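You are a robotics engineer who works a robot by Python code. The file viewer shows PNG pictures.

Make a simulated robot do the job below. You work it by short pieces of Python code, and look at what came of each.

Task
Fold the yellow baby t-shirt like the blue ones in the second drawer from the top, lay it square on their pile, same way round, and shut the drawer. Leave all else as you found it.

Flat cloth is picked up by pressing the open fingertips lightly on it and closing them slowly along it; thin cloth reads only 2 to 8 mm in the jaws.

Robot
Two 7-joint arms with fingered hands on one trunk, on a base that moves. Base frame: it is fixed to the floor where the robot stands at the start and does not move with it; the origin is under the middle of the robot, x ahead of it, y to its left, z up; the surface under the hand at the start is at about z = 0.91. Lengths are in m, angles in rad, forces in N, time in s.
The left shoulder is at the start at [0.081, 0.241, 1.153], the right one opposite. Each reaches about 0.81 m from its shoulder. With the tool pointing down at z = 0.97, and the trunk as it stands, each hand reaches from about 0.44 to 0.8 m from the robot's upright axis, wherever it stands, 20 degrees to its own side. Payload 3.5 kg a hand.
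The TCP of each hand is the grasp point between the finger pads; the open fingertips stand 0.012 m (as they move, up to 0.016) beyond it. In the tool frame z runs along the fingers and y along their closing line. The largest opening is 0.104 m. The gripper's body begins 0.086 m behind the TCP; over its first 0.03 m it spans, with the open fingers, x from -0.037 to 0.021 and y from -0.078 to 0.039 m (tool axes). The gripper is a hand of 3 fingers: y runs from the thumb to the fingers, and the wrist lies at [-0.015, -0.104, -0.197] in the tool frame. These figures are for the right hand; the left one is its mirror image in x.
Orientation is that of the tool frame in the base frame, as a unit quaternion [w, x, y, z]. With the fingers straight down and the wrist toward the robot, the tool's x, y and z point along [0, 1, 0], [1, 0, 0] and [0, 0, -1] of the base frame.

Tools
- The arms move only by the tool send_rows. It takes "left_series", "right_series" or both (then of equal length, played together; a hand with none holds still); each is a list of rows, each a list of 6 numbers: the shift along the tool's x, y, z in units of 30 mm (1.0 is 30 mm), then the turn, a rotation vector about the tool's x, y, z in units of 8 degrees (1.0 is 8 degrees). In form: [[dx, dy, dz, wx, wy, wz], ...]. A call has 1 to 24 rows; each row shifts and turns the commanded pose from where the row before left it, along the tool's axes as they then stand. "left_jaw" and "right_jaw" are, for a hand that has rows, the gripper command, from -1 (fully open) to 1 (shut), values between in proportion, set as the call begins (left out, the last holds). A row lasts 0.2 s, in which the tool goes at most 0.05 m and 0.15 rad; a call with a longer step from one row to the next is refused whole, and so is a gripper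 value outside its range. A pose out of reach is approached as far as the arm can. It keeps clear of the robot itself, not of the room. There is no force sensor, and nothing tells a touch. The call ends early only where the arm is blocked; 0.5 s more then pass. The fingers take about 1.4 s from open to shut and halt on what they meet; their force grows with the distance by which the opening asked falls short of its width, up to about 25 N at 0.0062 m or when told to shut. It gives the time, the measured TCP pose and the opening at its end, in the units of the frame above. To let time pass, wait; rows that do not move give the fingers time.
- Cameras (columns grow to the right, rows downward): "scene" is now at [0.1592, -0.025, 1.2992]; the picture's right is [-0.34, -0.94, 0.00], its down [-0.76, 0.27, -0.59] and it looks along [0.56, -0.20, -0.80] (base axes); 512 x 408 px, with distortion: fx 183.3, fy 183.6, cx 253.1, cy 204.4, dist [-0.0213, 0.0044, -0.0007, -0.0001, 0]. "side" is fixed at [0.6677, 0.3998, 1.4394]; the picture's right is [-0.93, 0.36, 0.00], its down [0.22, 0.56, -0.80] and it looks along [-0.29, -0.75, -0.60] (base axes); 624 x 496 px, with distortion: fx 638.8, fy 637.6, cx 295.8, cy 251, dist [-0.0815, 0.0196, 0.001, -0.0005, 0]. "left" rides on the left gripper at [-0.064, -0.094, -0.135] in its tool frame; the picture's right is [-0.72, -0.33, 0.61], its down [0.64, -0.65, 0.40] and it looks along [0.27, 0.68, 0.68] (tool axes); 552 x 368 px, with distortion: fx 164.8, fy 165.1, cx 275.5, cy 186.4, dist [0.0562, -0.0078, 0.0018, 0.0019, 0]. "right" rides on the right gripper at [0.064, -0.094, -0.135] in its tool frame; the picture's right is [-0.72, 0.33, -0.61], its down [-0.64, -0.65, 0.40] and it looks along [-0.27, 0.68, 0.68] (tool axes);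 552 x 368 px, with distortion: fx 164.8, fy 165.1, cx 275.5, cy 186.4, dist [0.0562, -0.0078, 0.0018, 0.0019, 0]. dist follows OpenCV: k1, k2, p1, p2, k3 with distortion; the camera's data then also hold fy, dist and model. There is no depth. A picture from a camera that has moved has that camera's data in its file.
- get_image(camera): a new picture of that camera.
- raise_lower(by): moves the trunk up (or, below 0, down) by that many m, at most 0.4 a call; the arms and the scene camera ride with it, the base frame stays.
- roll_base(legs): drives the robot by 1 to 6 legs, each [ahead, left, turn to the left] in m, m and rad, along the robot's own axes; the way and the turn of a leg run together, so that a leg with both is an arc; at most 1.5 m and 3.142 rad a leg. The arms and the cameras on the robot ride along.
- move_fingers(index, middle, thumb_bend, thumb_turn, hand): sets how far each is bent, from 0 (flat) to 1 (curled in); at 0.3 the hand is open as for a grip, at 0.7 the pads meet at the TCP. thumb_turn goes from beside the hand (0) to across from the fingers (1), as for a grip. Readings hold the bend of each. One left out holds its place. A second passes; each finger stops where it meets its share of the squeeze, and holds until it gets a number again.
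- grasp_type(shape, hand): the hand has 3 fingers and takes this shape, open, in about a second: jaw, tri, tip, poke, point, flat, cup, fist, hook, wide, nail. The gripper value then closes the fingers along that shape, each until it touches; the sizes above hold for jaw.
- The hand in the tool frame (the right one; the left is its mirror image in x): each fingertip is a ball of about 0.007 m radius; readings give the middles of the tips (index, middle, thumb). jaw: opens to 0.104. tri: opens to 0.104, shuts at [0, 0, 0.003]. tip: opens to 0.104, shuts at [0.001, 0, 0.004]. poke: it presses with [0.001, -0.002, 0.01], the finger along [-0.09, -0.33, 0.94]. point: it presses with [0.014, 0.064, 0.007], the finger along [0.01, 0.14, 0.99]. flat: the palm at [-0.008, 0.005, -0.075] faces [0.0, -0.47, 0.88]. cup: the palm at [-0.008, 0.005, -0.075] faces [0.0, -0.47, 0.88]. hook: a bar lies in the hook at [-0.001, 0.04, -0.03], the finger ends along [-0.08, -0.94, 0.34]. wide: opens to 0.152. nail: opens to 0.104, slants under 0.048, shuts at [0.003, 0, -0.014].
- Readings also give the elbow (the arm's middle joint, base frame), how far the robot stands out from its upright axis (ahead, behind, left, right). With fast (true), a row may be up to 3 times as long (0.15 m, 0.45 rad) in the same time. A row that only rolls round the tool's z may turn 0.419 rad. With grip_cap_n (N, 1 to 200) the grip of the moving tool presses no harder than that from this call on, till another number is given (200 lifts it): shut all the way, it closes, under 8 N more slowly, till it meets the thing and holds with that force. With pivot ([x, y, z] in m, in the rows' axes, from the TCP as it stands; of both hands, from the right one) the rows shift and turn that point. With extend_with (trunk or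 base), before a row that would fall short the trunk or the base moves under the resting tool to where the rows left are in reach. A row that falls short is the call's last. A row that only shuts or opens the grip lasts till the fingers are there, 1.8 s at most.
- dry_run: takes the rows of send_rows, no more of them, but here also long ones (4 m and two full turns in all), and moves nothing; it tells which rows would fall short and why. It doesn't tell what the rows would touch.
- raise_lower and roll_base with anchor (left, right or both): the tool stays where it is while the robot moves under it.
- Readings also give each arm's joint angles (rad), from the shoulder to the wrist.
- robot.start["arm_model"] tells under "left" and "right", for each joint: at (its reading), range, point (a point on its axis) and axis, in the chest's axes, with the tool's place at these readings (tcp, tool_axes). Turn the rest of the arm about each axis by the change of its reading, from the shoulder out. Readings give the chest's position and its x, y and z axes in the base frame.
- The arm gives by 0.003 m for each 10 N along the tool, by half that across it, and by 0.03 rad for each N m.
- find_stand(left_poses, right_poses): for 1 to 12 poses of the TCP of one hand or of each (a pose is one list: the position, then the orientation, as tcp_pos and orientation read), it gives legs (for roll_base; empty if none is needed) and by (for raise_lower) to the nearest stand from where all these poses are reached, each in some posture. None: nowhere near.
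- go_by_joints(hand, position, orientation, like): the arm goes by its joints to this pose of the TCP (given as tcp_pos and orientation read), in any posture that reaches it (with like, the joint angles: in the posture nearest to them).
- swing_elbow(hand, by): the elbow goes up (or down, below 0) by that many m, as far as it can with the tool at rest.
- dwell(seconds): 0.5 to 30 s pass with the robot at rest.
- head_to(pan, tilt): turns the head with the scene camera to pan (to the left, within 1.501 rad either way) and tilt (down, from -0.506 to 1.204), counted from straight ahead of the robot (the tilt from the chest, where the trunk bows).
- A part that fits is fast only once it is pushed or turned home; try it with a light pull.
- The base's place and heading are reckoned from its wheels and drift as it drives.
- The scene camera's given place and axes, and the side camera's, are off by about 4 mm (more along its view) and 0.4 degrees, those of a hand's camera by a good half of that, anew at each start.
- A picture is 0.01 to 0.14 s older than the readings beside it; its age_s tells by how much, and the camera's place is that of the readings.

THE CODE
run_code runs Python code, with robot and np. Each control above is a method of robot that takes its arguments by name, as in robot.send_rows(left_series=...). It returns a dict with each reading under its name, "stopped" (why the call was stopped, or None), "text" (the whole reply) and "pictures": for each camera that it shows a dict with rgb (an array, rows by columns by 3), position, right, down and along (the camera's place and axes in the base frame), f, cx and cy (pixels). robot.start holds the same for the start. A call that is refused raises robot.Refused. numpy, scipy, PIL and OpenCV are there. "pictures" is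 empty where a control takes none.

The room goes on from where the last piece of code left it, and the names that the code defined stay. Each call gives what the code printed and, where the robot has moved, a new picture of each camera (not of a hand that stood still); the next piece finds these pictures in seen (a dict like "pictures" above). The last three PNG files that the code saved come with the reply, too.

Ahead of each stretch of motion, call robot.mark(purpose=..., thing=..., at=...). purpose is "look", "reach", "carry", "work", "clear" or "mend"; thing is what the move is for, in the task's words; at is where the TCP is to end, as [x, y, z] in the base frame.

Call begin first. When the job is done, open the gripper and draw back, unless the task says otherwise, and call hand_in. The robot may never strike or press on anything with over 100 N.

Request:
begin()

```text
The code runs in /workdir/runs/start0.
t: 0.0
left_tcp_pos: [0.5473, 0.0734, 1.1335]
left_orientation: [0.0, 0.707, 0.707, 0.0]
left_opening: 0.1037
left_shape: jaw
left_bend: [0.3, 0.3, 0.3, 0.97]
left_fingertips: [[-0.0065, 0.0583, 0.0032], [0.0106, 0.0587, 0.0031], [-0.0006, -0.0579, 0.0021]]
left_joint angles: [1.689, 0.26, -0.878, 1.677, 0.876, -2.011, 1.011]
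left_elbow: [0.379, 0.297, 1.155]
right_tcp_pos: [0.4348, -0.3059, 1.0329]
right_orientation: [0.0, 0.707, 0.707, 0.0]
right_opening: 0.1035
right_shape: jaw
right_bend: [0.3, 0.3, 0.3, 0.97]
right_fingertips: [[0.0061, 0.0584, 0.0029], [-0.0115, 0.0596, 0.0036], [0.0, -0.0584, 0.0016]]
right_joint angles: [0.848, 0.89, -0.098, 2.367, 1.025, -2.004, 0.719]
right_elbow: [0.224, -0.473, 1.021]
trunk travel left (down, up): [-0.25, 0.504]
robot x, y, heading: [0.0017, 0.0004, 0.001]
stands out: [0.62, 0.24, 0.37, 0.55]
chest position: [0.0615, -0.0, 1.156]
chest axes: [[0.9853, 0.0, -0.1709], [0.0, 1.0, 0.0], [0.1709, 0.0, 0.9853]]
head pan, tilt: [-0.342, 0.935]
at 0 s; pictures: scene, right, left, side
```

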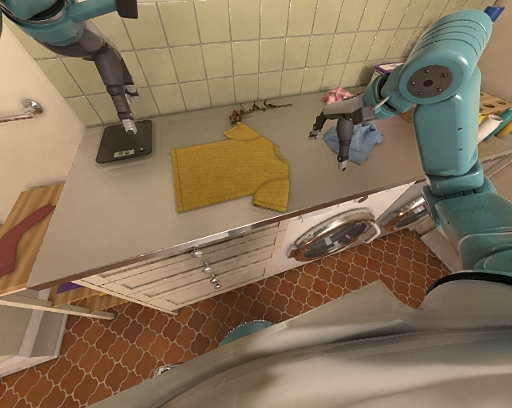

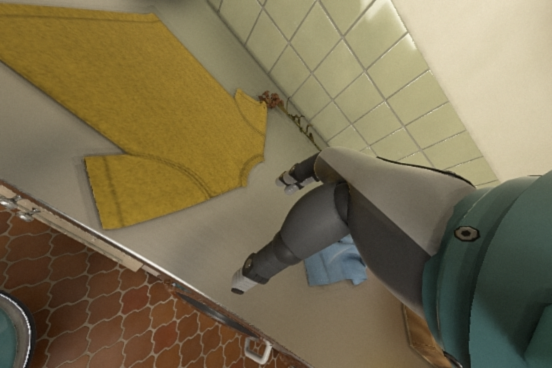

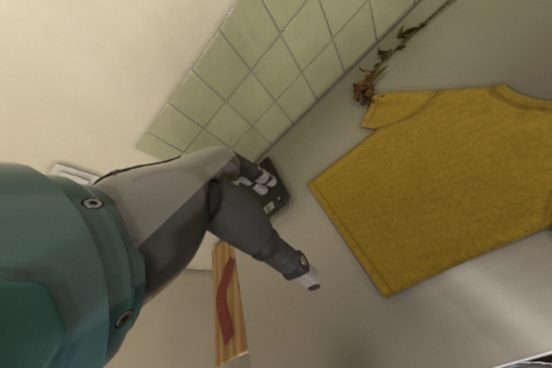

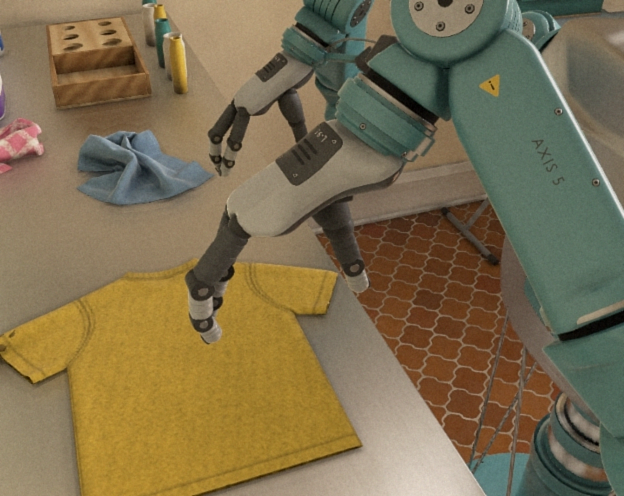

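```python
import cv2, json, os
from PIL import Image
S=robot.start
for k,v in S.items():
    if k not in('pictures','text'): print(k, v)
for k,p in S['pictures'].items():
    print(k,{a:(b if a!='rgb' else b.shape) for a,b in p.items()})
def save(p,name,s=2,crop=None):
    im=p['rgb'] if isinstance(p,dict) else p
    if crop: im=im[crop[1]:crop[3],crop[0]:crop[2]]
    im=cv2.resize(np.ascontiguousarray(im),None,fx=s,fy=s,interpolation=cv2.INTER_CUBIC)
    Image.fromarray(im).save(name)
save(S['pictures']['scene'],'a.png',3)
save(S['pictures']['side'],'b.png',2)
print([m for m in dir(robot) if not m.startswith('_')])
```

```text
stopped None
t 0.0
left_tcp_pos [0.5473, 0.0734, 1.1335]
left_orientation [0.0, 0.707, 0.707, 0.0]
left_opening 0.1037
left_shape jaw
left_bend [0.3, 0.3, 0.3, 0.97]
left_fingertips [[-0.0065, 0.0583, 0.0032], [0.0106, 0.0587, 0.0031], [-0.0006, -0.0579, 0.0021]]
left_joint angles [1.689, 0.26, -0.878, 1.677, 0.876, -2.011, 1.011]
left_elbow [0.379, 0.297, 1.155]
right_tcp_pos [0.4348, -0.3059, 1.0329]
right_orientation [0.0, 0.707, 0.707, 0.0]
right_opening 0.1035
right_shape jaw
right_bend [0.3, 0.3, 0.3, 0.97]
right_fingertips [[0.0061, 0.0584, 0.0029], [-0.0115, 0.0596, 0.0036], [0.0, -0.0584, 0.0016]]
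right_joint angles [0.848, 0.89, -0.098, 2.367, 1.025, -2.004, 0.719]
right_elbow [0.224, -0.473, 1.021]
trunk travel left (down, up) [-0.25, 0.504]
robot x, y, heading [0.0017, 0.0004, 0.001]
stands out [0.62, 0.24, 0.37, 0.55]
chest position [0.0615, -0.0, 1.156]
chest axes [[0.9853, 0.0, -0.1709], [0.0, 1.0, 0.0], [0.1709, 0.0, 0.9853]]
head pan, tilt [-0.342, 0.935]
arm_model {'left': {'at': [1.68983, 0.26058, -0.8786, 1.67674, 0.87598, -2.00992, 1.01124], 'range': [[-1.15192, 2.96706], [-0.40143, 2.56563], [-2.56563, 2.56563], [0.03491, 2.51327], [-2.86234, 2.86234], [-2.00713, 2.00713], [-3.00197, 3.00197]], 'point': [[0.02, 0.1735, 0.0], [0.02, 0.2405, 0.0], [0.1068, 0.2638, 0.0104], [0.3128, 0.2968, 0.0535], [0.3423, 0.2336, 0.1159], [0.3459, 0.0884, 0.2374], [0.386, 0.0885, 0.1997]], 'axis': [[0.0, -1.0, 0.0], [-0.1188, 0.0, 0.9929], [-0.9594, -0.2576, -0.1148], [0.2547, -0.6167, -0.7448], [-0.0189, 0.7669, -0.6415], [-0.5796, -0.5312, -0.6179], [-0.7293, -0.0002, 0.6842]], 'slides': [False, False, False, False, False, False, False], 'tcp': [0.4825, 0.0734, 0.0609], 'tool_axes': [[-0.0004, 1.0, -0.0002], [0.9853, 0.0004, 0.1707], [0.1707, -0.0001, -0.9853]]}, 'right': {'at': [0.84875, 0.88959, -0.09704, 2.36736, 1.02416, -2.00346, 0.71977], 'range': [[-1.15192, 2.96706], [-0.40143, 2.56563], [-2.56563, 2.56563], [0.03491, 2.51327], [-2.86234, 2.86234], [-2.00713, 2.00713], [-3.00197, 3.00197]], 'point': [[0.02, -0.1735, 0.0], [0.02, -0.2405, 0.0], [0.0628, -0.3108, -0.0377], [0.183, -0.4731, -0.1055], [0.2216, -0.4341, -0.0296], [0.2522, -0.3209, 0.119], [0.2923, -0.3209, 0.0814]], 'axis': [[0.0, -1.0, 0.0], [-0.6609, 0.0, -0.7504], [0.4725, -0.7769, -0.4162], [-0.5162, -0.6267, 0.5838], [0.1617, 0.5981, 0.785], [0.4503, -0.7525, 0.4806], [0.7294, -0.0004, -0.6841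]], 'slides': [False, False, False, False, False, False, False], 'tcp': [0.3888, -0.3059, -0.0575], 'tool_axes': [[0.0008, 1.0, 0.0003], [0.9853, -0.0008, 0.1709], [0.1709, 0.0001, -0.9853]]}}
scene {'position': array([ 0.1592, -0.025 ,  1.2992]), 'right': array([-0.3362, -0.9418,  0.    ]), 'down': array([-0.7581,  0.2706, -0.5934]), 'along': array([ 0.5588, -0.1995, -0.8049]), 'f': 183.3, 'cx': 253.1, 'cy': 204.4, 'fy': 183.6, 'dist': array([-0.0213,  0.0044, -0.0007, -0.0001,  0.    ]), 'model': 'radial', 'age_s': 0.044, 'rgb': (408, 512, 3)}
right {'position': array([ 0.3404, -0.241 ,  1.1687]), 'right': array([ 0.3253, -0.7194,  0.6137]), 'down': array([-0.6538, -0.64  , -0.4037]), 'along': array([ 0.6832, -0.2699, -0.6785]), 'f': 164.8, 'cx': 275.5, 'cy': 186.4, 'fy': 165.1, 'dist': array([ 0.0562, -0.0078,  0.0018,  0.0019,  0.    ]), 'model': 'radial', 'age_s': 0.016, 'rgb': (368, 552, 3)}
left {'position': array([0.4528, 0.0093, 1.2685]), 'right': array([-0.3267, -0.7197, -0.6127]), 'down': array([-0.6527,  0.6406, -0.4044]), 'along': array([ 0.6836,  0.2678, -0.679 ]), 'f': 164.8, 'cx': 275.5, 'cy': 186.4, 'fy': 165.1, 'dist': array([ 0.0562, -0.0078,  0.0018,  0.0019,  0.    ]), 'model': 'radial', 'age_s': 0.028, 'rgb': (368, 552, 3)}
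side {'position': array([0.6677, 0.3998, 1.4394]), 'right': array([-0.9334,  0.3588,  0.    ]), 'down': array([ 0.2158,  0.5614, -0.7989]), 'along': array([-0.2866, -0.7457, -0.6015]), 'f': 638.8, 'cx': 295.8, 'cy': 251.0, 'fy': 637.6, 'dist': array([-0.0815,  0.0196,  0.001 , -0.0005,  0.    ]), 'model': 'radial', 'age_s': 0.032, 'rgb': (496, 624, 3)}
['Refused', 'start']
at 0 s; pictures: a.png, b.png
```

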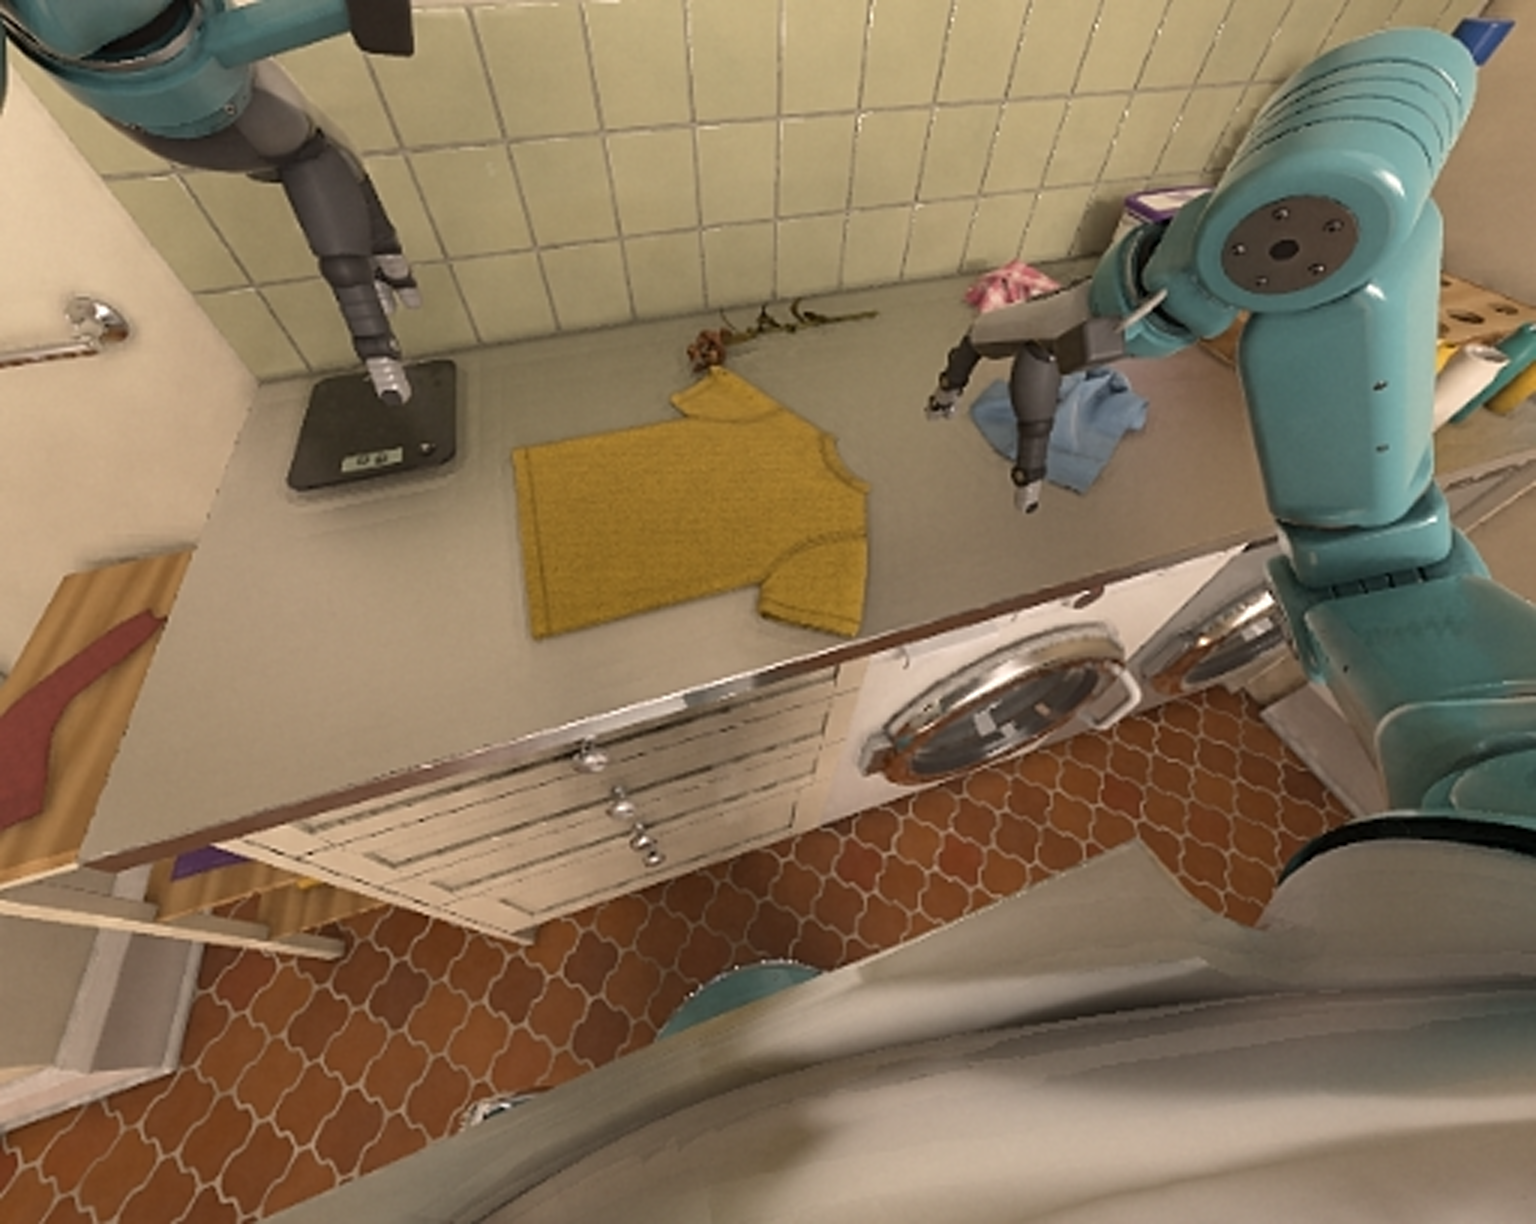

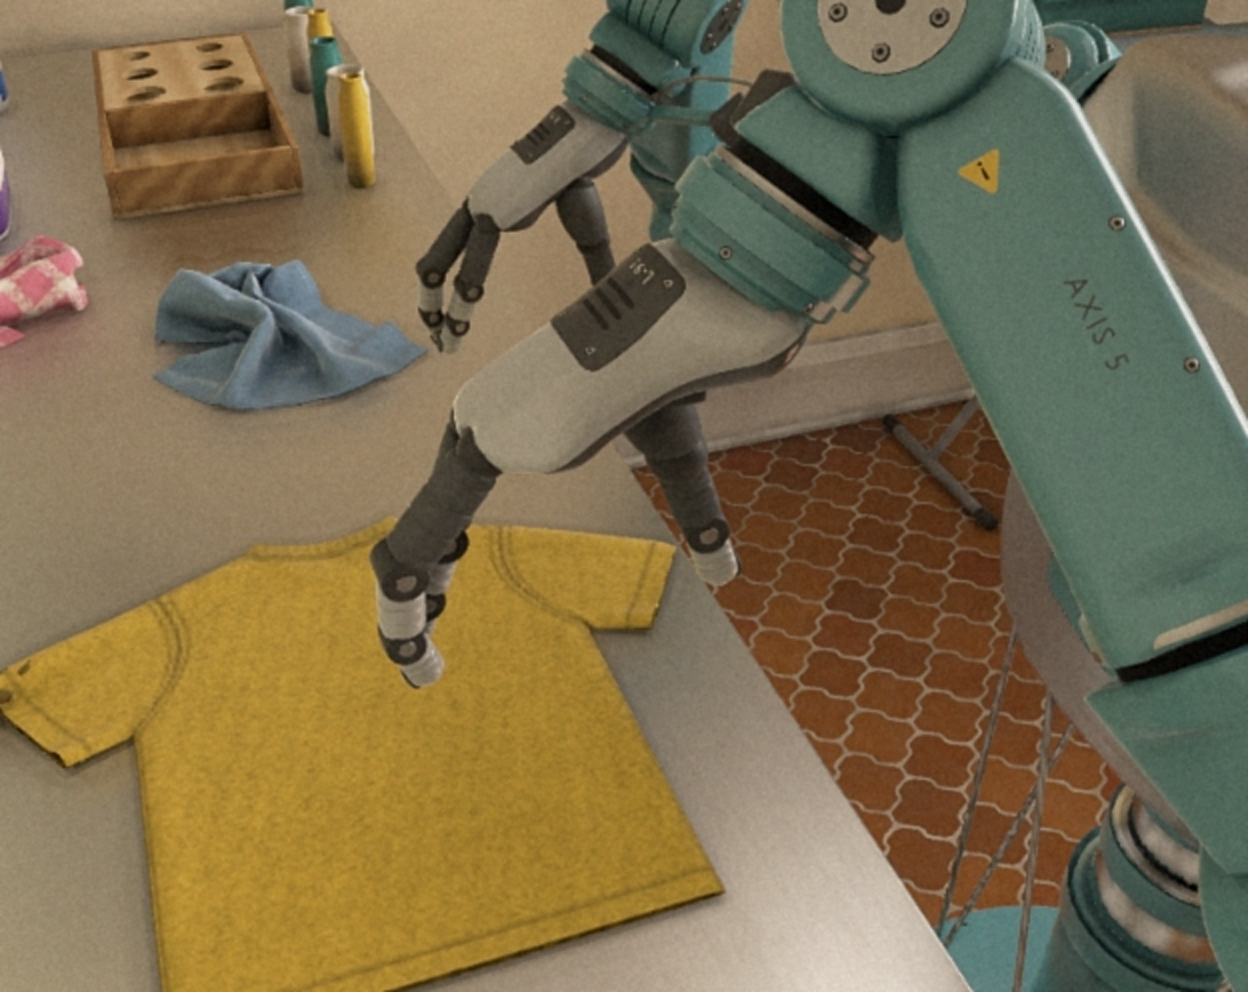

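```python
from scipy.spatial.transform import Rotation as Rot
np.set_printoptions(precision=4,suppress=True,linewidth=150)
def Kd(p):
    return np.array([[p['f'],0,p['cx']],[0,p.get('fy',p['f']),p['cy']],[0,0,1.]]), np.array(p.get('dist',np.zeros(5)),float)
def Rc(p): return np.array([p['right'],p['down'],p['along']],float)
def ray(p,uv):
    K,d=Kd(p)
    n=cv2.undistortPointsIter(np.array([[uv]],float),K,d,None,None,(cv2.TERM_CRITERIA_COUNT|cv2.TERM_CRITERIA_EPS,100,1e-10))[0,0]
    v=Rc(p).T@np.array([n[0],n[1],1.]); return np.array(p['position'],float), v/np.linalg.norm(v)
def onz(p,uv,z):
    o,v=ray(p,uv); return o+v*(z-o[2])/v[2]
def onx(p,uv,x):
    o,v=ray(p,uv); return o+v*(x-o[0])/v[0]
def proj(p,P):
    P=np.atleast_2d(np.array(P,float)); c=(P-p['position'])@Rc(p).T
    K,d=Kd(p); x=c[:,0]/c[:,2]; y=c[:,1]/c[:,2]; r2=x*x+y*y
    k=1+d[0]*r2+d[1]*r2**2+d[4]*r2**3
    xd=x*k+2*d[2]*x*y+d[3]*(r2+2*x*x); yd=y*k+d[2]*(r2+2*y*y)+2*d[3]*x*y
    uv=np.c_[K[0,0]*xd+K[0,2],K[1,1]*yd+K[1,2]]
    uv[(c[:,2]<=0)|(r2>6)]=-1e3
    return uv
def tri(obs):
    A=np.zeros((3,3));b=np.zeros(3);rs=[]
    for p,uv in obs:
        o,v=ray(p,uv);M=np.eye(3)-np.outer(v,v);A+=M;b+=M@o;rs.append((o,M))
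    X=np.linalg.solve(A,b); return X,[round(float(np.linalg.norm(M@(X-o))),4) for o,M in rs]
def ortho(p,z,xr=(0.25,0.85),yr=(-0.45,0.3),res=0.0008,grid=0.05,name=None,marks=()):
    xs=np.arange(xr[1],xr[0],-res); ys=np.arange(yr[1],yr[0],-res)
    Y,X=np.meshgrid(ys,xs); uv=proj(p,np.c_[X.ravel(),Y.ravel(),np.full(X.size,z)]).astype(np.float32)
    im=cv2.remap(p['rgb'],uv[:,0].reshape(X.shape),uv[:,1].reshape(X.shape),cv2.INTER_CUBIC)
    if grid:
        ov=im.copy()
        for x in np.arange(np.ceil(xr[0]/grid)*grid,xr[1],grid):
            r=int(round((xr[1]-x)/res)); cv2.line(ov,(0,r),(im.shape[1],r),(255,255,255),1); cv2.putText(im,'%.2f'%x,(2,r-2),0,0.4,(255,0,0),1);cv2.putText(ov,'%.2f'%x,(2,r-2),0,0.4,(255,0,0),1)
        for y in np.arange(np.ceil(yr[0]/grid)*grid,yr[1],grid):
            c=int(round((yr[1]-y)/res)); cv2.line(ov,(c,0),(c,im.shape[0]),(255,255,255),1); cv2.putText(im,'%.2f'%y,(c+2,12),0,0.4,(255,0,0),1);cv2.putText(ov,'%.2f'%y,(c+2,12),0,0.4,(255,0,0),1)
        im=cv2.addWeighted(im,0.7,ov,0.3,0)
    for m in marks:
        cv2.circle(im,(int(round((yr[1]-m[1])/res)),int(round((xr[1]-m[0])/res))),3,(255,0,255),1)
    if name: Image.fromarray(im).save(name)
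    return im
P0=S['pictures']
ortho(P0['scene'],0.912,name='a.png');ortho(P0['side'],0.912,name='b.png');ortho(P0['left'],0.912,name='c.png')
print(tri([(P0['scene'],(535/3-.33,639/3-.33)),(P0['side'],(723/2-.25,893/2-.25)),(P0['left'],(386,297))]))
print(tri([(P0['scene'],(858/3-.33,637/3-.33)),(P0['side'],(676/2-.25,546/2-.25)),(P0['right'],(105,229))]))
print(tri([(P0['scene'],(513/3-.33,451/3-.33)),(P0['left'],(308,185))]))
print(tri([(P0['scene'],(759/3-.33,616/3-.33)),(P0['side'],(651/2-.25,628/2-.25)),(P0['right'],(83,156))]))
```

```text
(array([0.4691, 0.0674, 0.911 ]), [0.0011, 0.0018, 0.001])
(array([ 0.3791, -0.1902,  0.9111]), [0.0017, 0.0026, 0.0026])
(array([0.7286, 0.0631, 0.9172]), [0.0005, 0.0005])
(array([ 0.4271, -0.1177,  0.9152]), [0.0025, 0.0034, 0.0029])
at 0 s; pictures: a.png, b.png, c.png
```

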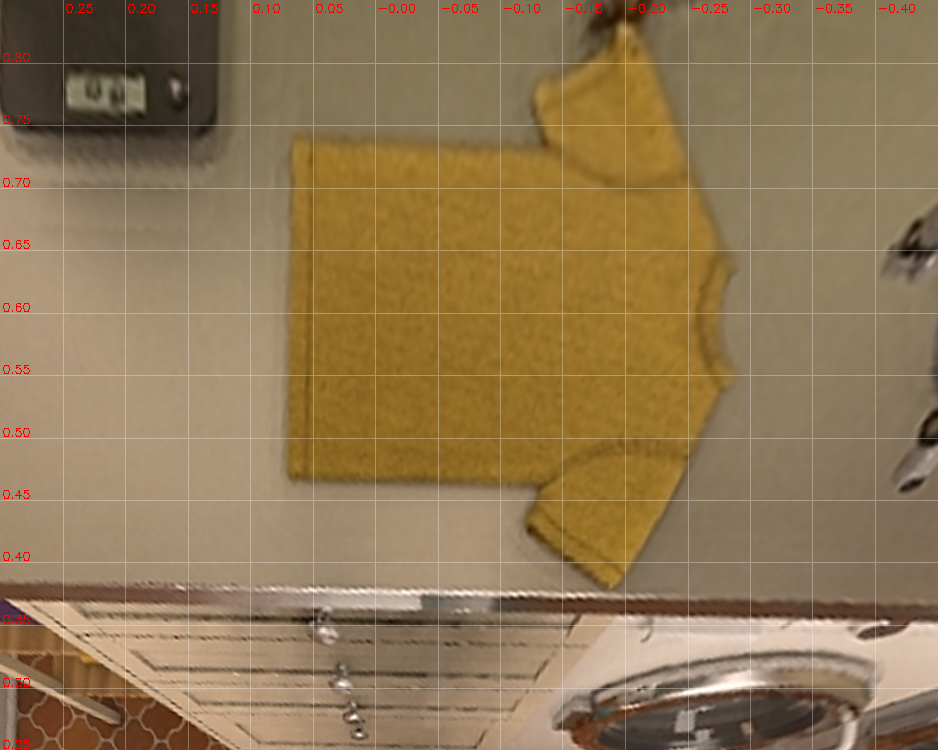

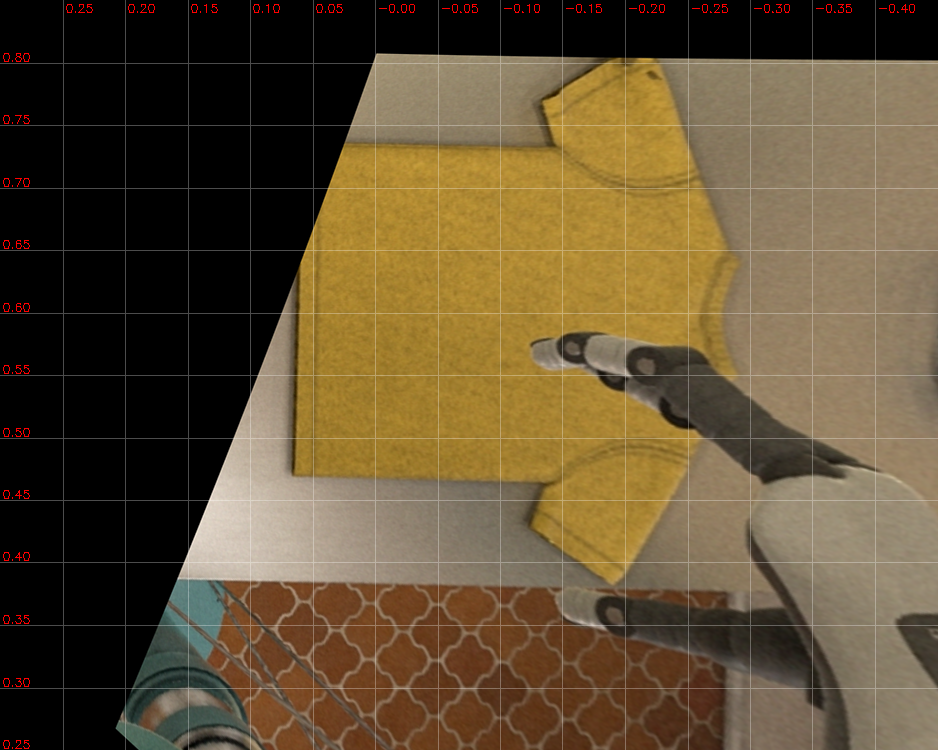

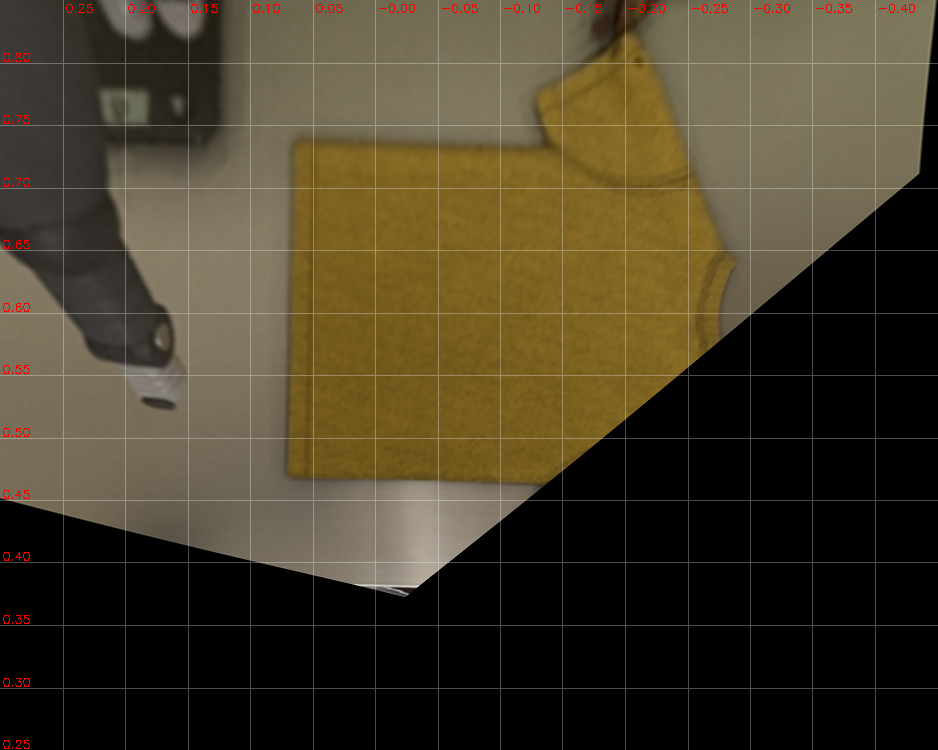

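```python
save(P0['scene'],'a.png',6,(60,215,300,325))
save(P0['right'],'b.png',6,(0,160,200,330))
save(P0['left'],'c.png',6,(330,30,480,150))
```

```text
at 0 s; pictures: a.png, b.png, c.png
```

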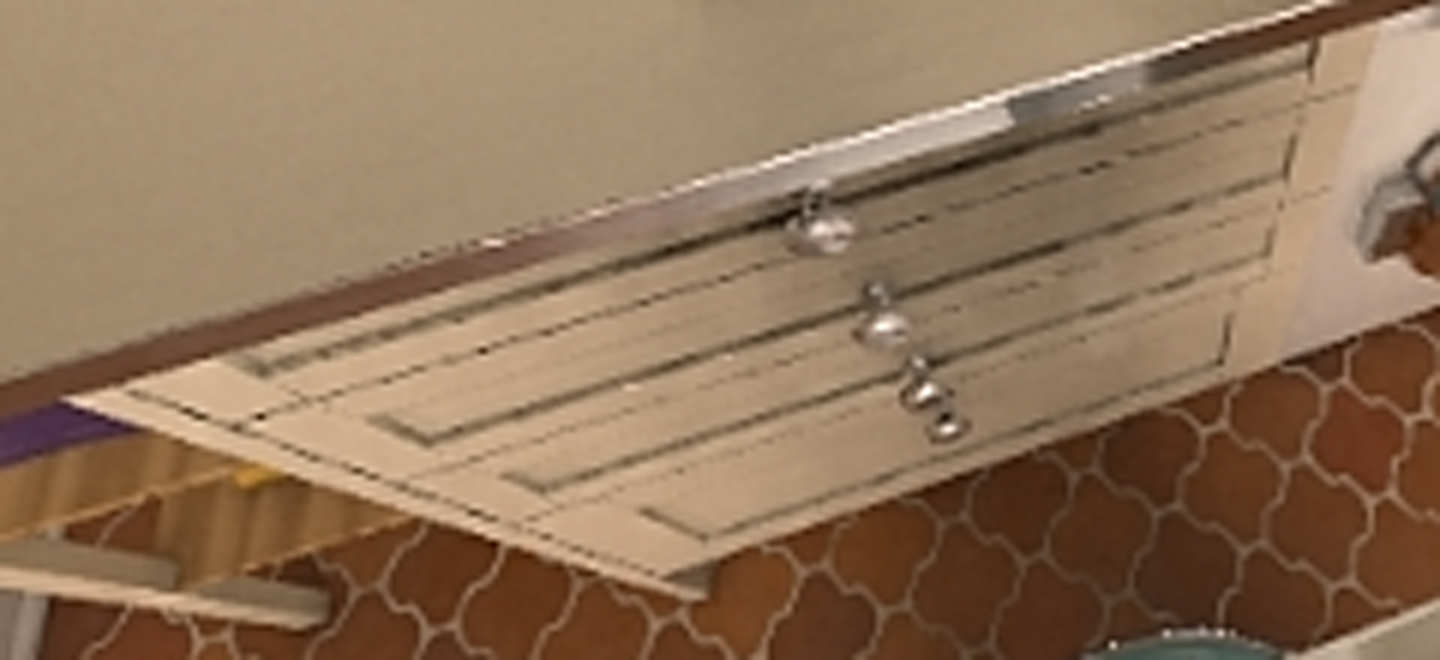

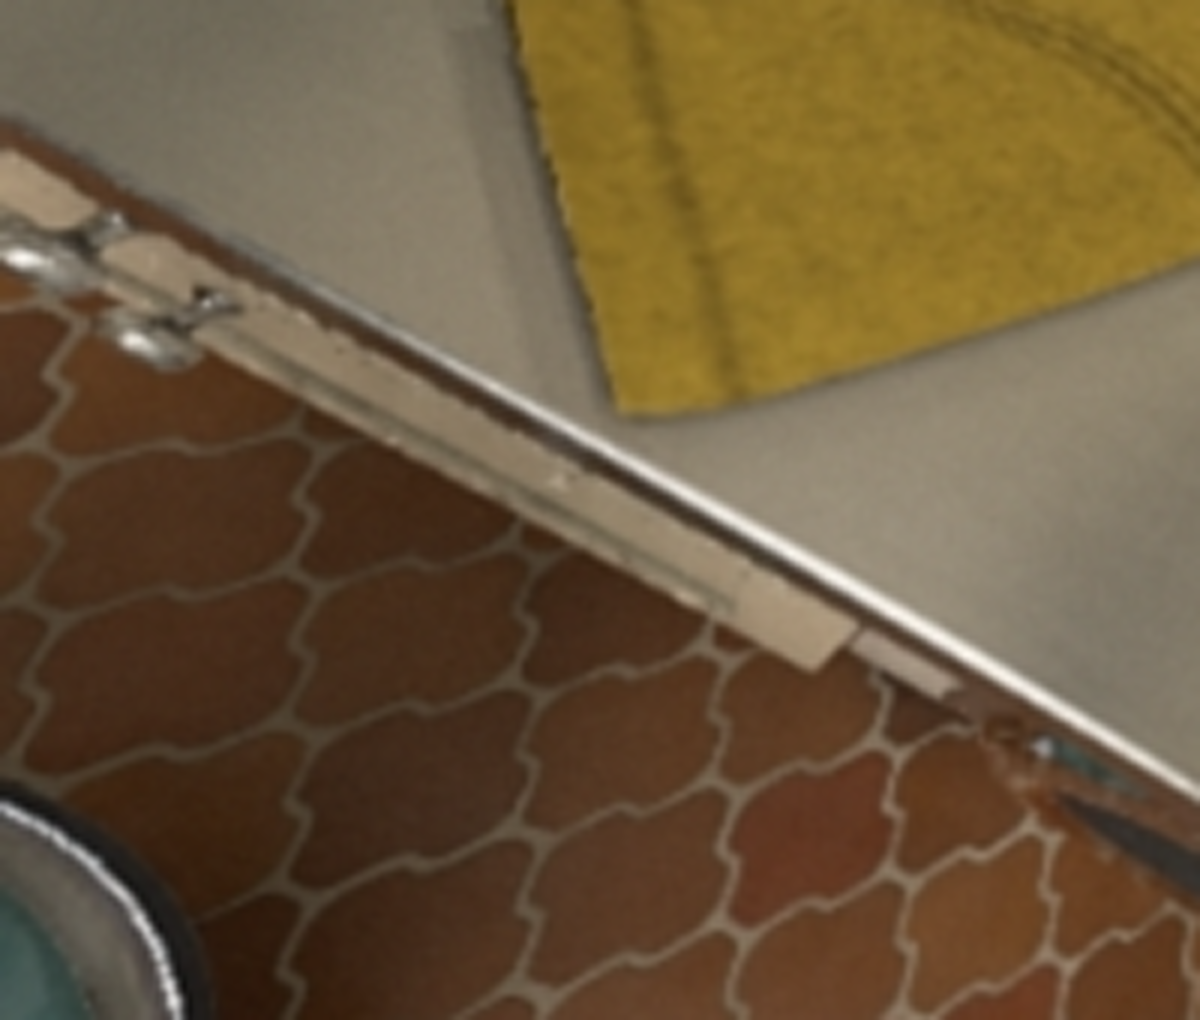

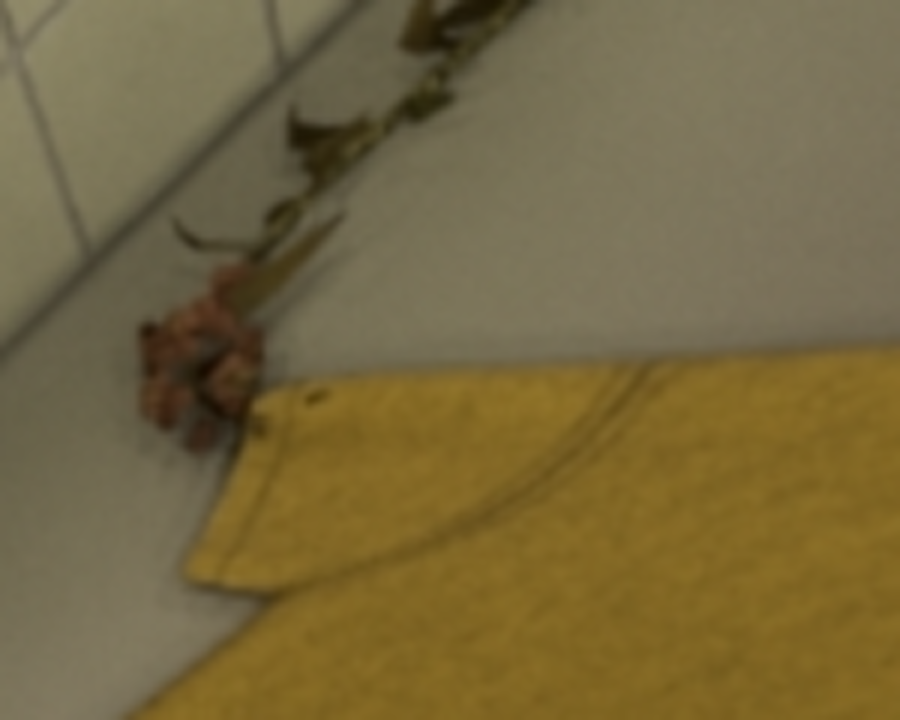

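```python
def up(u,v,s,c=(0,0)): return (c[0]+(u+.5)/s-.5, c[1]+(v+.5)/s-.5)
sc=P0['scene'];rc=P0['right']
ks=[up(*a,6,(60,215)) for a in[(822,230),(882,327),(926,393),(947,426)]]
kr=[up(*a,6,(0,160)) for a in[(40,262),(150,342)]]
for i,a in enumerate(ks):
    for j,b in enumerate(kr): print(i,j,tri([(sc,a),(rc,b)]))
for x in(0.36,0.37,0.38,0.39): print(x,[onx(sc,a,x) for a in ks])
print('corner',tri([(sc,up(1280,363,6,(60,215))),(rc,up(815,672,6,(0,160)))]))
print('foot',onz(sc,up(706,600,6,(60,215)),0))
for x in (0.40,0.41,0.42):
    print(x,[onx(sc,up(*a,6,(60,215)),x) for a in [(245,423),(410,482),(525,520),(665,577),(1358,87),(1330,187),(1280,363),(876,292)]])
# counter edge
for uv in [(80,864),(683,694),(1240,543)]: print(onz(sc,up(*uv,3),0.91))
for uv in [(634,470),(966,990)]: print(onz(P0['side'],up(*uv,2),0.91))
for uv in [(262,384),(700,311),(960,277)]: print('wall',onz(sc,up(*uv,3),0.91))
```

```text
0 0 (array([0.4113, 0.0335, 0.6879]), [0.0563, 0.0563])
0 1 (array([0.4078, 0.0171, 0.6894]), [0.0703, 0.0703])
1 0 (array([0.4072, 0.0554, 0.5721]), [0.0259, 0.0259])
1 1 (array([0.4118, 0.0465, 0.5341]), [0.0415, 0.0415])
2 0 (array([0.3932, 0.0597, 0.5204]), [0.0009, 0.0009])
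2 1 (array([0.4035, 0.0584, 0.4451]), [0.0159, 0.0159])
3 0 (array([0.3831, 0.0584, 0.5073]), [0.0118, 0.0118])
3 1 (array([0.3953, 0.0608, 0.4141]), [0.0022, 0.0022])
0.36 [array([0.36  , 0.0462, 0.8806]), array([0.36  , 0.0478, 0.7574]), array([0.36  , 0.0479, 0.6332]), array([0.36  , 0.0485, 0.5526])]
0.37 [array([0.37  , 0.0498, 0.8598]), array([0.37  , 0.0514, 0.7304]), array([0.37  , 0.0515, 0.6001]), array([0.37  , 0.0521, 0.5154])]
0.38 [array([0.38  , 0.0533, 0.8389]), array([0.38  , 0.055 , 0.7034]), array([0.38  , 0.0551, 0.5669]), array([0.38  , 0.0558, 0.4782])]
0.39 [array([0.39  , 0.0569, 0.8181]), array([0.39  , 0.0586, 0.6764]), array([0.39  , 0.0587, 0.5337]), array([0.39  , 0.0594, 0.441 ])]
corner (array([ 0.4092, -0.2397,  0.1718]), [0.0002, 0.0002])
foot [0.4258 0.3751 0.    ]
0.4 [array([0.4   , 0.3183, 0.7881]), array([0.4   , 0.3185, 0.6556]), array([0.4   , 0.3162, 0.5282]), array([0.4   , 0.3245, 0.2626]), array([ 0.4   , -0.2266,  0.7618]), array([ 0.4   , -0.2281,  0.6263]), array([ 0.4   , -0.2321,  0.2127]), array([0.4   , 0.0544, 0.703 ])]
0.41 [array([0.41  , 0.3326, 0.7669]), array([0.41  , 0.3328, 0.6288]), array([0.41  , 0.3304, 0.4961]), array([0.41  , 0.339 , 0.2195]), array([ 0.41  , -0.235 ,  0.7395]), array([ 0.41  , -0.2365,  0.5984]), array([ 0.41  , -0.2407,  0.1675]), array([0.41  , 0.0577, 0.6782])]
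0.42 [array([0.42  , 0.3468, 0.7456]), array([0.42  , 0.347 , 0.6021]), array([0.42  , 0.3446, 0.4641]), array([0.42  , 0.3536, 0.1765]), array([ 0.42  , -0.2433,  0.7171]), array([ 0.42  , -0.245 ,  0.5704]), array([ 0.42  , -0.2493,  0.1224]), array([0.42  , 0.061 , 0.6535])]
[0.3865 0.3784 0.91  ]
[ 0.3759 -0.0371  0.91  ]
[ 0.3519 -0.5966  0.91  ]
[ 0.3737 -0.2818  0.91  ]
[0.3886 0.1559 0.91  ]
wall [0.9965 0.3643 0.91  ]
wall [ 0.9884 -0.2254  0.91  ]
wall [ 0.9612 -0.6567  0.91  ]
at 0 s; pictures: none, as the robot has not moved
```

```python
sd=P0['side']
im=cv2.resize(sd['rgb'],None,fx=2,fy=2,interpolation=cv2.INTER_CUBIC)
for z in np.arange(0.2,1.2,0.1):
    for x,c in[(0,(255,0,0)),(0.1,(0,255,0)),(0.2,(0,0,255))]:
        u=proj(sd,[x,0,z])[0]*2; cv2.circle(im,tuple(int(a) for a in u),3,c,-1); cv2.putText(im,'%.1f'%z,(int(u[0])+4,int(u[1])),0,0.45,c,1)
Image.fromarray(im).save('a.png')
for z in (0.1,0.2,0.3): print(z,onz(sc,up(770,962,3),z),onz(rc,up(130,880,6,(0,160)),z))
AM=S['arm_model']
def fk(hand,q,pts=False):
    m=AM[hand];R=np.eye(3);t=np.zeros(3);J=[];Pp=[]
    for i in range(7):
        a=np.array(m['axis'][i]);a=a/np.linalg.norm(a);p=np.array(m['point'][i])
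        J.append(R@a);Pp.append(R@p+t)
        Ri=Rot.from_rotvec(a*(q[i]-m['at'][i])).as_matrix()
        t=R@(p-Ri@p)+t;R=R@Ri
    T=Rot.from_matrix(np.array(m['tool_axes']).T).as_matrix()
    out=(R@np.array(m['tcp'])+t,R@T)
    return out+(np.array(J),np.array(Pp)) if pts else out
CH=(np.array(S['chest position']),np.array(S['chest axes']).T)
for h in('left','right'):
    p,R,J,Pp=fk(h,S[h+'_joint angles'],True);print(CH[0]+CH[1]@p,CH[1]@R);print(Pp@CH[1].T+CH[0])
Pp=np.array(AM['left']['point']);print(np.linalg.norm(Pp[3]-Pp[1]),np.linalg.norm(Pp[5]-Pp[3]))
print(S['text'])
```

```text
0.1 [ 0.2298 -0.0694  0.1   ] [ 0.2153 -0.0478  0.1   ]
0.2 [ 0.2239 -0.0657  0.2   ] [ 0.227  -0.0659  0.2   ]
0.3 [ 0.218 -0.062  0.3  ] [ 0.2387 -0.0839  0.3   ]
[0.5471 0.0733 1.1333] [[-0.      1.     -0.0013]
 [ 1.      0.      0.0002]
 [ 0.0002 -0.0013 -1.    ]]
[[0.0812 0.1735 1.1526]
 [0.0812 0.2405 1.1526]
 [0.1685 0.2637 1.1479]
 [0.3789 0.2966 1.155 ]
 [0.4186 0.2334 1.2115]
 [0.4429 0.0883 1.3306]
 [0.4759 0.0884 1.2866]]
[ 0.4344 -0.306   1.0323] [[-0.0002  1.     -0.0026]
 [ 1.      0.0002 -0.0009]
 [-0.0009 -0.0026 -1.    ]]
[[ 0.0812 -0.1735  1.1526]
 [ 0.0812 -0.2405  1.1526]
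 [ 0.1169 -0.3108  1.1081]
 [ 0.2236 -0.4732  1.0207]
 [ 0.2748 -0.4341  1.0888]
 [ 0.3305 -0.3208  1.2298]
 [ 0.3635 -0.3209  1.1858]]
0.30292537034721934 0.2799024472919092
t: 0.0
left_tcp_pos: [0.5473, 0.0734, 1.1335]
left_orientation: [0.0, 0.707, 0.707, 0.0]
left_opening: 0.1037
left_shape: jaw
left_bend: [0.3, 0.3, 0.3, 0.97]
left_fingertips: [[-0.0065, 0.0583, 0.0032], [0.0106, 0.0587, 0.0031], [-0.0006, -0.0579, 0.0021]]
left_joint angles: [1.689, 0.26, -0.878, 1.677, 0.876, -2.011, 1.011]
left_elbow: [0.379, 0.297, 1.155]
right_tcp_pos: [0.4348, -0.3059, 1.0329]
right_orientation: [0.0, 0.707, 0.707, 0.0]
right_opening: 0.1035
right_shape: jaw
right_bend: [0.3, 0.3, 0.3, 0.97]
right_fingertips: [[0.0061, 0.0584, 0.0029], [-0.0115, 0.0596, 0.0036], [0.0, -0.0584, 0.0016]]
right_joint angles: [0.848, 0.89, -0.098, 2.367, 1.025, -2.004, 0.719]
right_elbow: [0.224, -0.473, 1.021]
trunk travel left (down, up): [-0.25, 0.504]
robot x, y, heading: [0.0017, 0.0004, 0.001]
stands out: [0.62, 0.24, 0.37, 0.55]
chest position: [0.0615, -0.0, 1.156]
chest axes: [[0.9853, 0.0, -0.1709], [0.0, 1.0, 0.0], [0.1709, 0.0, 0.9853]]
head pan, tilt: [-0.342, 0.935]
at 0 s; pictures: a.png
```

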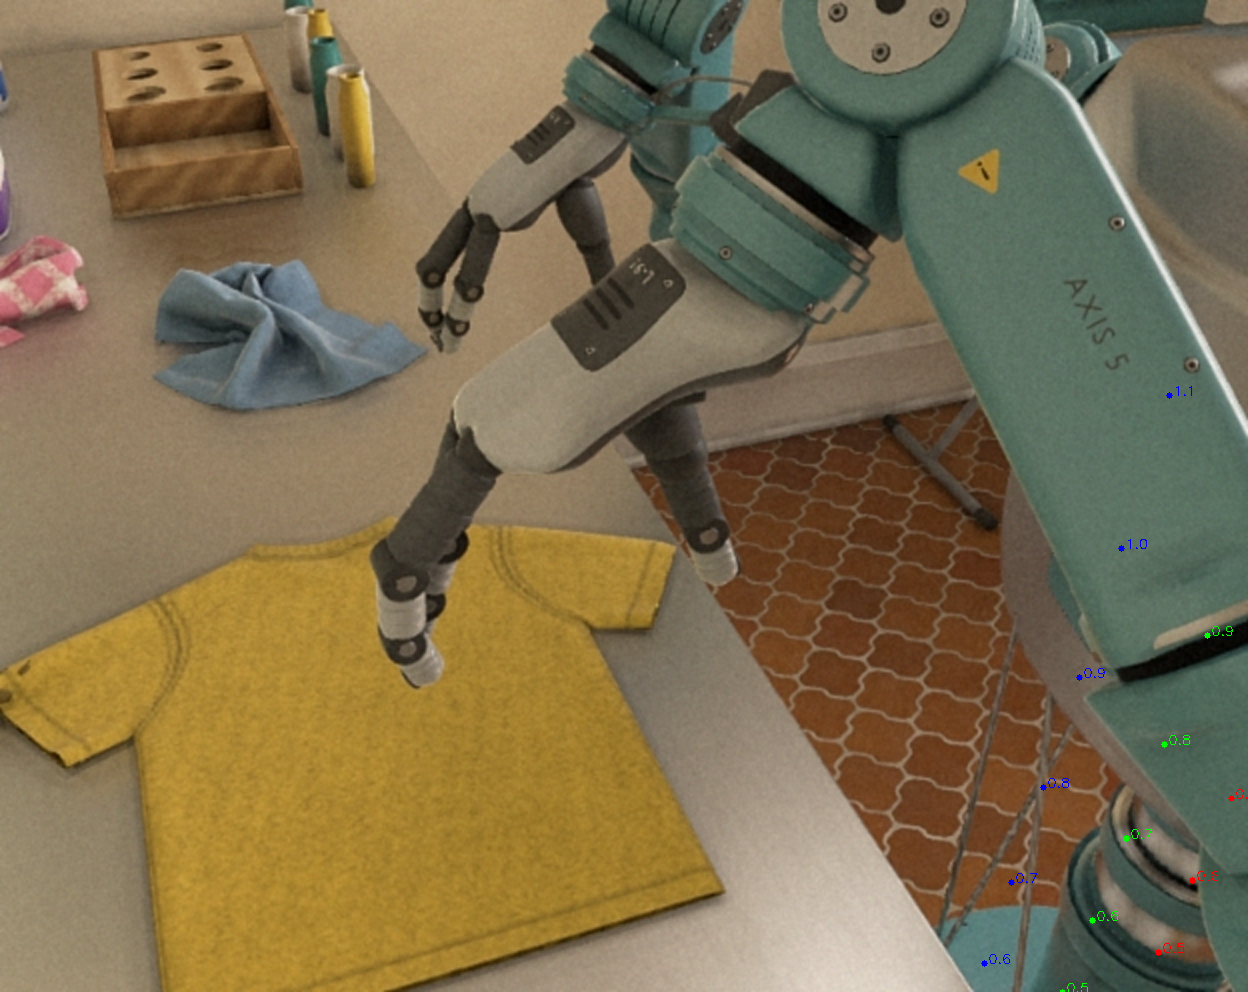

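```python
from scipy.spatial.transform import Slerp
from scipy.optimize import least_squares
ST=dict(S)   # latest readings
def q2R(q): return Rot.from_quat([q[1],q[2],q[3],q[0]]).as_matrix()
def R2q(R):
    q=Rot.from_matrix(R).as_quat(); return [float(q[3]),float(q[0]),float(q[1]),float(q[2])]
def pose(h): return np.array(ST[h+'_tcp_pos'],float), q2R(ST[h+'_orientation'])
def Rz(a): return Rot.from_euler('z',a,degrees=True).as_matrix()
def Ry(a): return Rot.from_euler('y',a,degrees=True).as_matrix()
def Rx(a): return Rot.from_euler('x',a,degrees=True).as_matrix()
DOWN=np.array([[0,1,0],[1,0,0],[0,0,-1.]])
def rows_from(p,R,poses):
    rows=[]
    for p2,R2 in poses:
        p2=np.array(p2,float)
        rows.append([float(a) for a in np.r_[R.T@(p2-p)/0.03, Rot.from_matrix(R.T@R2).as_rotvec()/np.radians(8)]]);p,R=p2,R2
    return rows
def lin(p,R,p2,R2,n=None,step=0.04,ang=0.13):
    p=np.array(p,float);p2=np.array(p2,float);rv=Rot.from_matrix(R.T@R2).as_rotvec()
    if n is None: n=int(max(1,np.ceil(np.linalg.norm(p2-p)/step),np.ceil(np.linalg.norm(rv)/ang)))
    return [(p+(p2-p)*t,R@Rot.from_rotvec(rv*t).as_matrix()) for t in np.arange(1,n+1)/n]
def path(p,R,wps,step=0.04,ang=0.13):
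    out=[]
    for w in wps:
        out+=lin(p,R,w[0],w[1],w[2] if len(w)>2 else None,step,ang);p,R=out[-1]
    return out
def dry(h,wps):
    p,R=pose(h); r=robot.dry_run(**{h+'_series':rows_from(p,R,wps)}); return r['text']
def ik(h,p,R,q0=None,ch=None,w=0.01):
    ch=ch or (np.array(ST['chest position']),np.array(ST['chest axes']).T)
    pc=ch[1].T@(np.array(p)-ch[0]);Rc_=ch[1].T@R
    rg=np.array(AM[h]['range']);q0=np.clip(np.array(q0 if q0 is not None else ST[h+'_joint angles']),rg[:,0]+1e-3,rg[:,1]-1e-3)
    def f(q):
        a,B=fk(h,q);return np.r_[a-pc,0.2*Rot.from_matrix(B.T@Rc_).as_rotvec(),w*0.1*(q-q0)]
    s=least_squares(f,q0,bounds=(rg[:,0],rg[:,1]));a,B,J,Pp=fk(h,s.x,True)
    return s.x,float(np.linalg.norm(s.fun[:6])),Pp@ch[1].T+ch[0]
for x in(0.76,0.82,0.88,0.94):
    print(x,dry('left',[([x,0.17,0.92],DOWN)]))
    print(robot.find_stand(left_poses=[[x,0.17,0.92]+R2q(DOWN)])['text'])
```

```text
0.76 every row is in reach
left fingertips at the last pose, as now bent (base frame): [[0.818, 0.164, 0.917], [0.819, 0.181, 0.916], [0.701, 0.17, 0.918]]
legs: [[0.15, 0.0, 0.0]]
by: 0.0
0.82 left hand would fall short: row 1 (row 1: the arm is stretched; short by 0.073 m and 0.0 rad; the last pose is in reach with the trunk moved by -0.2 m; with extend_with the robot looks for a place from which the rows are in reach)
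left fingertips at the last pose, as now bent (base frame): [[0.878, 0.164, 0.917], [0.879, 0.181, 0.916], [0.761, 0.17, 0.918]]
legs: [[0.075, 0.0, 0.0], [0.0, 0.0, -0.262]]
by: -0.1
0.88 left hand would fall short: row 1 (row 1: the arm is stretched; short by 0.146 m and 0.0 rad; no clear posture reaches the last pose from here; it does with the base 0.2 m ahead and 0.0 to the left; with extend_with the robot looks for a place from which the rows are in reach)
left fingertips at the last pose, as now bent (base frame): [[0.938, 0.164, 0.917], [0.939, 0.181, 0.916], [0.821, 0.17, 0.918]]
legs: [[0.15, 0.0, 0.0], [0.0, 0.0, -0.524]]
by: 0.0
0.94 left hand would fall short: row 1 (row 1: the arm is stretched; short by 0.213 m and 0.0 rad; no clear posture reaches the last pose from here; it does with the base 0.2 m ahead and 0.0 to the left and the trunk moved by -0.15; with extend_with the robot looks for a place from which the rows are in reach)
left fingertips at the last pose, as now bent (base frame): [[0.998, 0.164, 0.917], [0.999, 0.181, 0.916], [0.881, 0.17, 0.918]]
legs: [[0.15, 0.0, 0.0], [0.0, 0.0, -1.047]]
by: 0.0
at 0 s; pictures: scene, side
```

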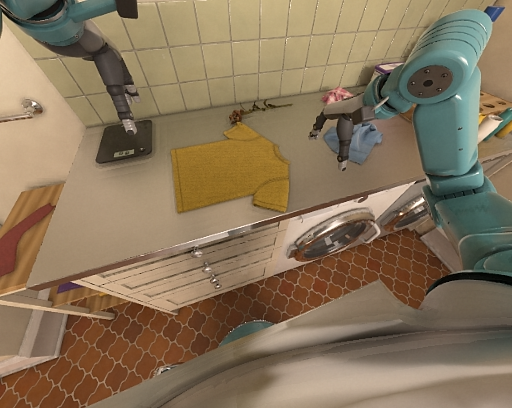

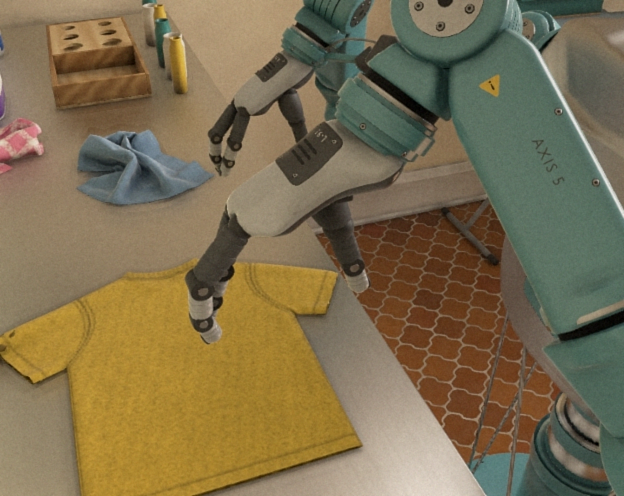

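```python
YAW=-1.5
def knobR(a):
    c,s=np.cos(np.radians(a)),np.sin(np.radians(a))
    return Rz(YAW)@np.array([[s,0,c],[0,-1,0],[c,0,-s]]).T
RK=knobR(30);print(RK,np.linalg.det(RK))
off=np.array([-0.2,-0.1,0])
p,R=pose('left')
Rm=R@Rot.from_rotvec(0.55*Rot.from_matrix(R.T@RK).as_rotvec()).as_matrix()
wps=[(np.array([0.27,0.03,0.93])-off,Rm),(np.array([0.32,0.06,0.71])-off,RK),(np.array([0.395,0.058,0.675])-off,RK),(np.array([0.08,0.066,0.675])-off,RK)]
print(dry('left',wps))
q=ST['left_joint angles']
for a,B in path(p,R,wps,step=0.06,ang=0.2):
    q,e,Pp=ik('left',a,B,q);print(a,q.round(2),round(e,4),Pp[3].round(2))
```

```text
[[ 0.4998 -0.0262  0.8657]
 [-0.0131 -0.9997 -0.0227]
 [ 0.866   0.     -0.5   ]] 1.0
every row is in reach
left fingertips at the last pose, as now bent (base frame): [[0.278, 0.108, 0.668], [0.287, 0.107, 0.683], [0.283, 0.225, 0.674]]
[0.5344 0.0828 1.0996] [ 1.6   0.35 -0.93  1.88  0.84 -1.95  0.95] 0.0 [0.37 0.32 1.13]
[0.5215 0.0923 1.0657] [ 1.52  0.45 -0.98  2.05  0.78 -1.87  0.88] 0.0 [0.36 0.35 1.11]
[0.5087 0.1017 1.0317] [ 1.44  0.55 -1.05  2.2   0.7  -1.76  0.81] 0.0 [0.34 0.38 1.09]
[0.4958 0.1111 0.9978] [ 1.36  0.65 -1.13  2.33  0.58 -1.64  0.73] 0.0 [0.32 0.4  1.07]
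[0.4829 0.1206 0.9639] [ 1.28  0.76 -1.22  2.42  0.43 -1.49  0.64] 0.0 [0.3  0.43 1.05]
[0.47 0.13 0.93] [ 1.18  0.87 -1.33  2.47  0.24 -1.33  0.55] 0.0 [0.27 0.45 1.04]
[0.48  0.136 0.886] [ 1.1   0.93 -1.42  2.38  0.05 -1.08  0.47] 0.0 [0.25 0.47 1.03]
[0.49  0.142 0.842] [ 1.02  0.96 -1.49  2.25 -0.13 -0.85  0.42] 0.0 [0.23 0.47 1.03]
[0.5   0.148 0.798] [ 0.95  0.96 -1.51  2.09 -0.33 -0.62  0.41] 0.0 [0.22 0.47 1.01]
[0.51  0.154 0.754] [ 0.84  0.92 -1.46  1.89 -0.57 -0.4   0.44] 0.0 [0.21 0.46 0.99]
[0.52 0.16 0.71] [ 0.6   0.82 -1.19  1.66 -0.82 -0.11  0.4 ] 0.0 [0.18 0.44 0.95]
[0.5575 0.159  0.6925] [ 0.61  0.7  -1.09  1.46 -0.84  0.02  0.37] 0.0 [0.2  0.41 0.93]
[0.595 0.158 0.675] [ 0.63  0.55 -0.98  1.21 -0.83  0.18  0.28] 0.0 [0.21 0.38 0.92]
[0.5425 0.1593 0.675 ] [ 0.5   0.66 -0.99  1.44 -0.84  0.06  0.28] 0.0 [0.18 0.41 0.92]
[0.49   0.1607 0.675 ] [ 0.34  0.73 -0.93  1.61 -0.87 -0.01  0.25] 0.0 [0.14 0.43 0.92]
[0.4375 0.162  0.675 ] [ 0.14  0.76 -0.83  1.75 -0.93 -0.04  0.21] 0.0 [0.09 0.43 0.92]
[0.385  0.1633 0.675 ] [-0.11  0.75 -0.67  1.86 -1.   -0.01  0.15] 0.0 [0.04 0.43 0.92]
[0.3325 0.1647 0.675 ] [-0.37  0.67 -0.48  1.93 -1.04  0.08  0.03] 0.0 [-0.02  0.42  0.93]
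[0.28  0.166 0.675] [-0.6   0.54 -0.32  1.97 -1.03  0.21 -0.14] 0.0 [-0.08  0.39  0.94]
at 0 s; pictures: scene, side
```

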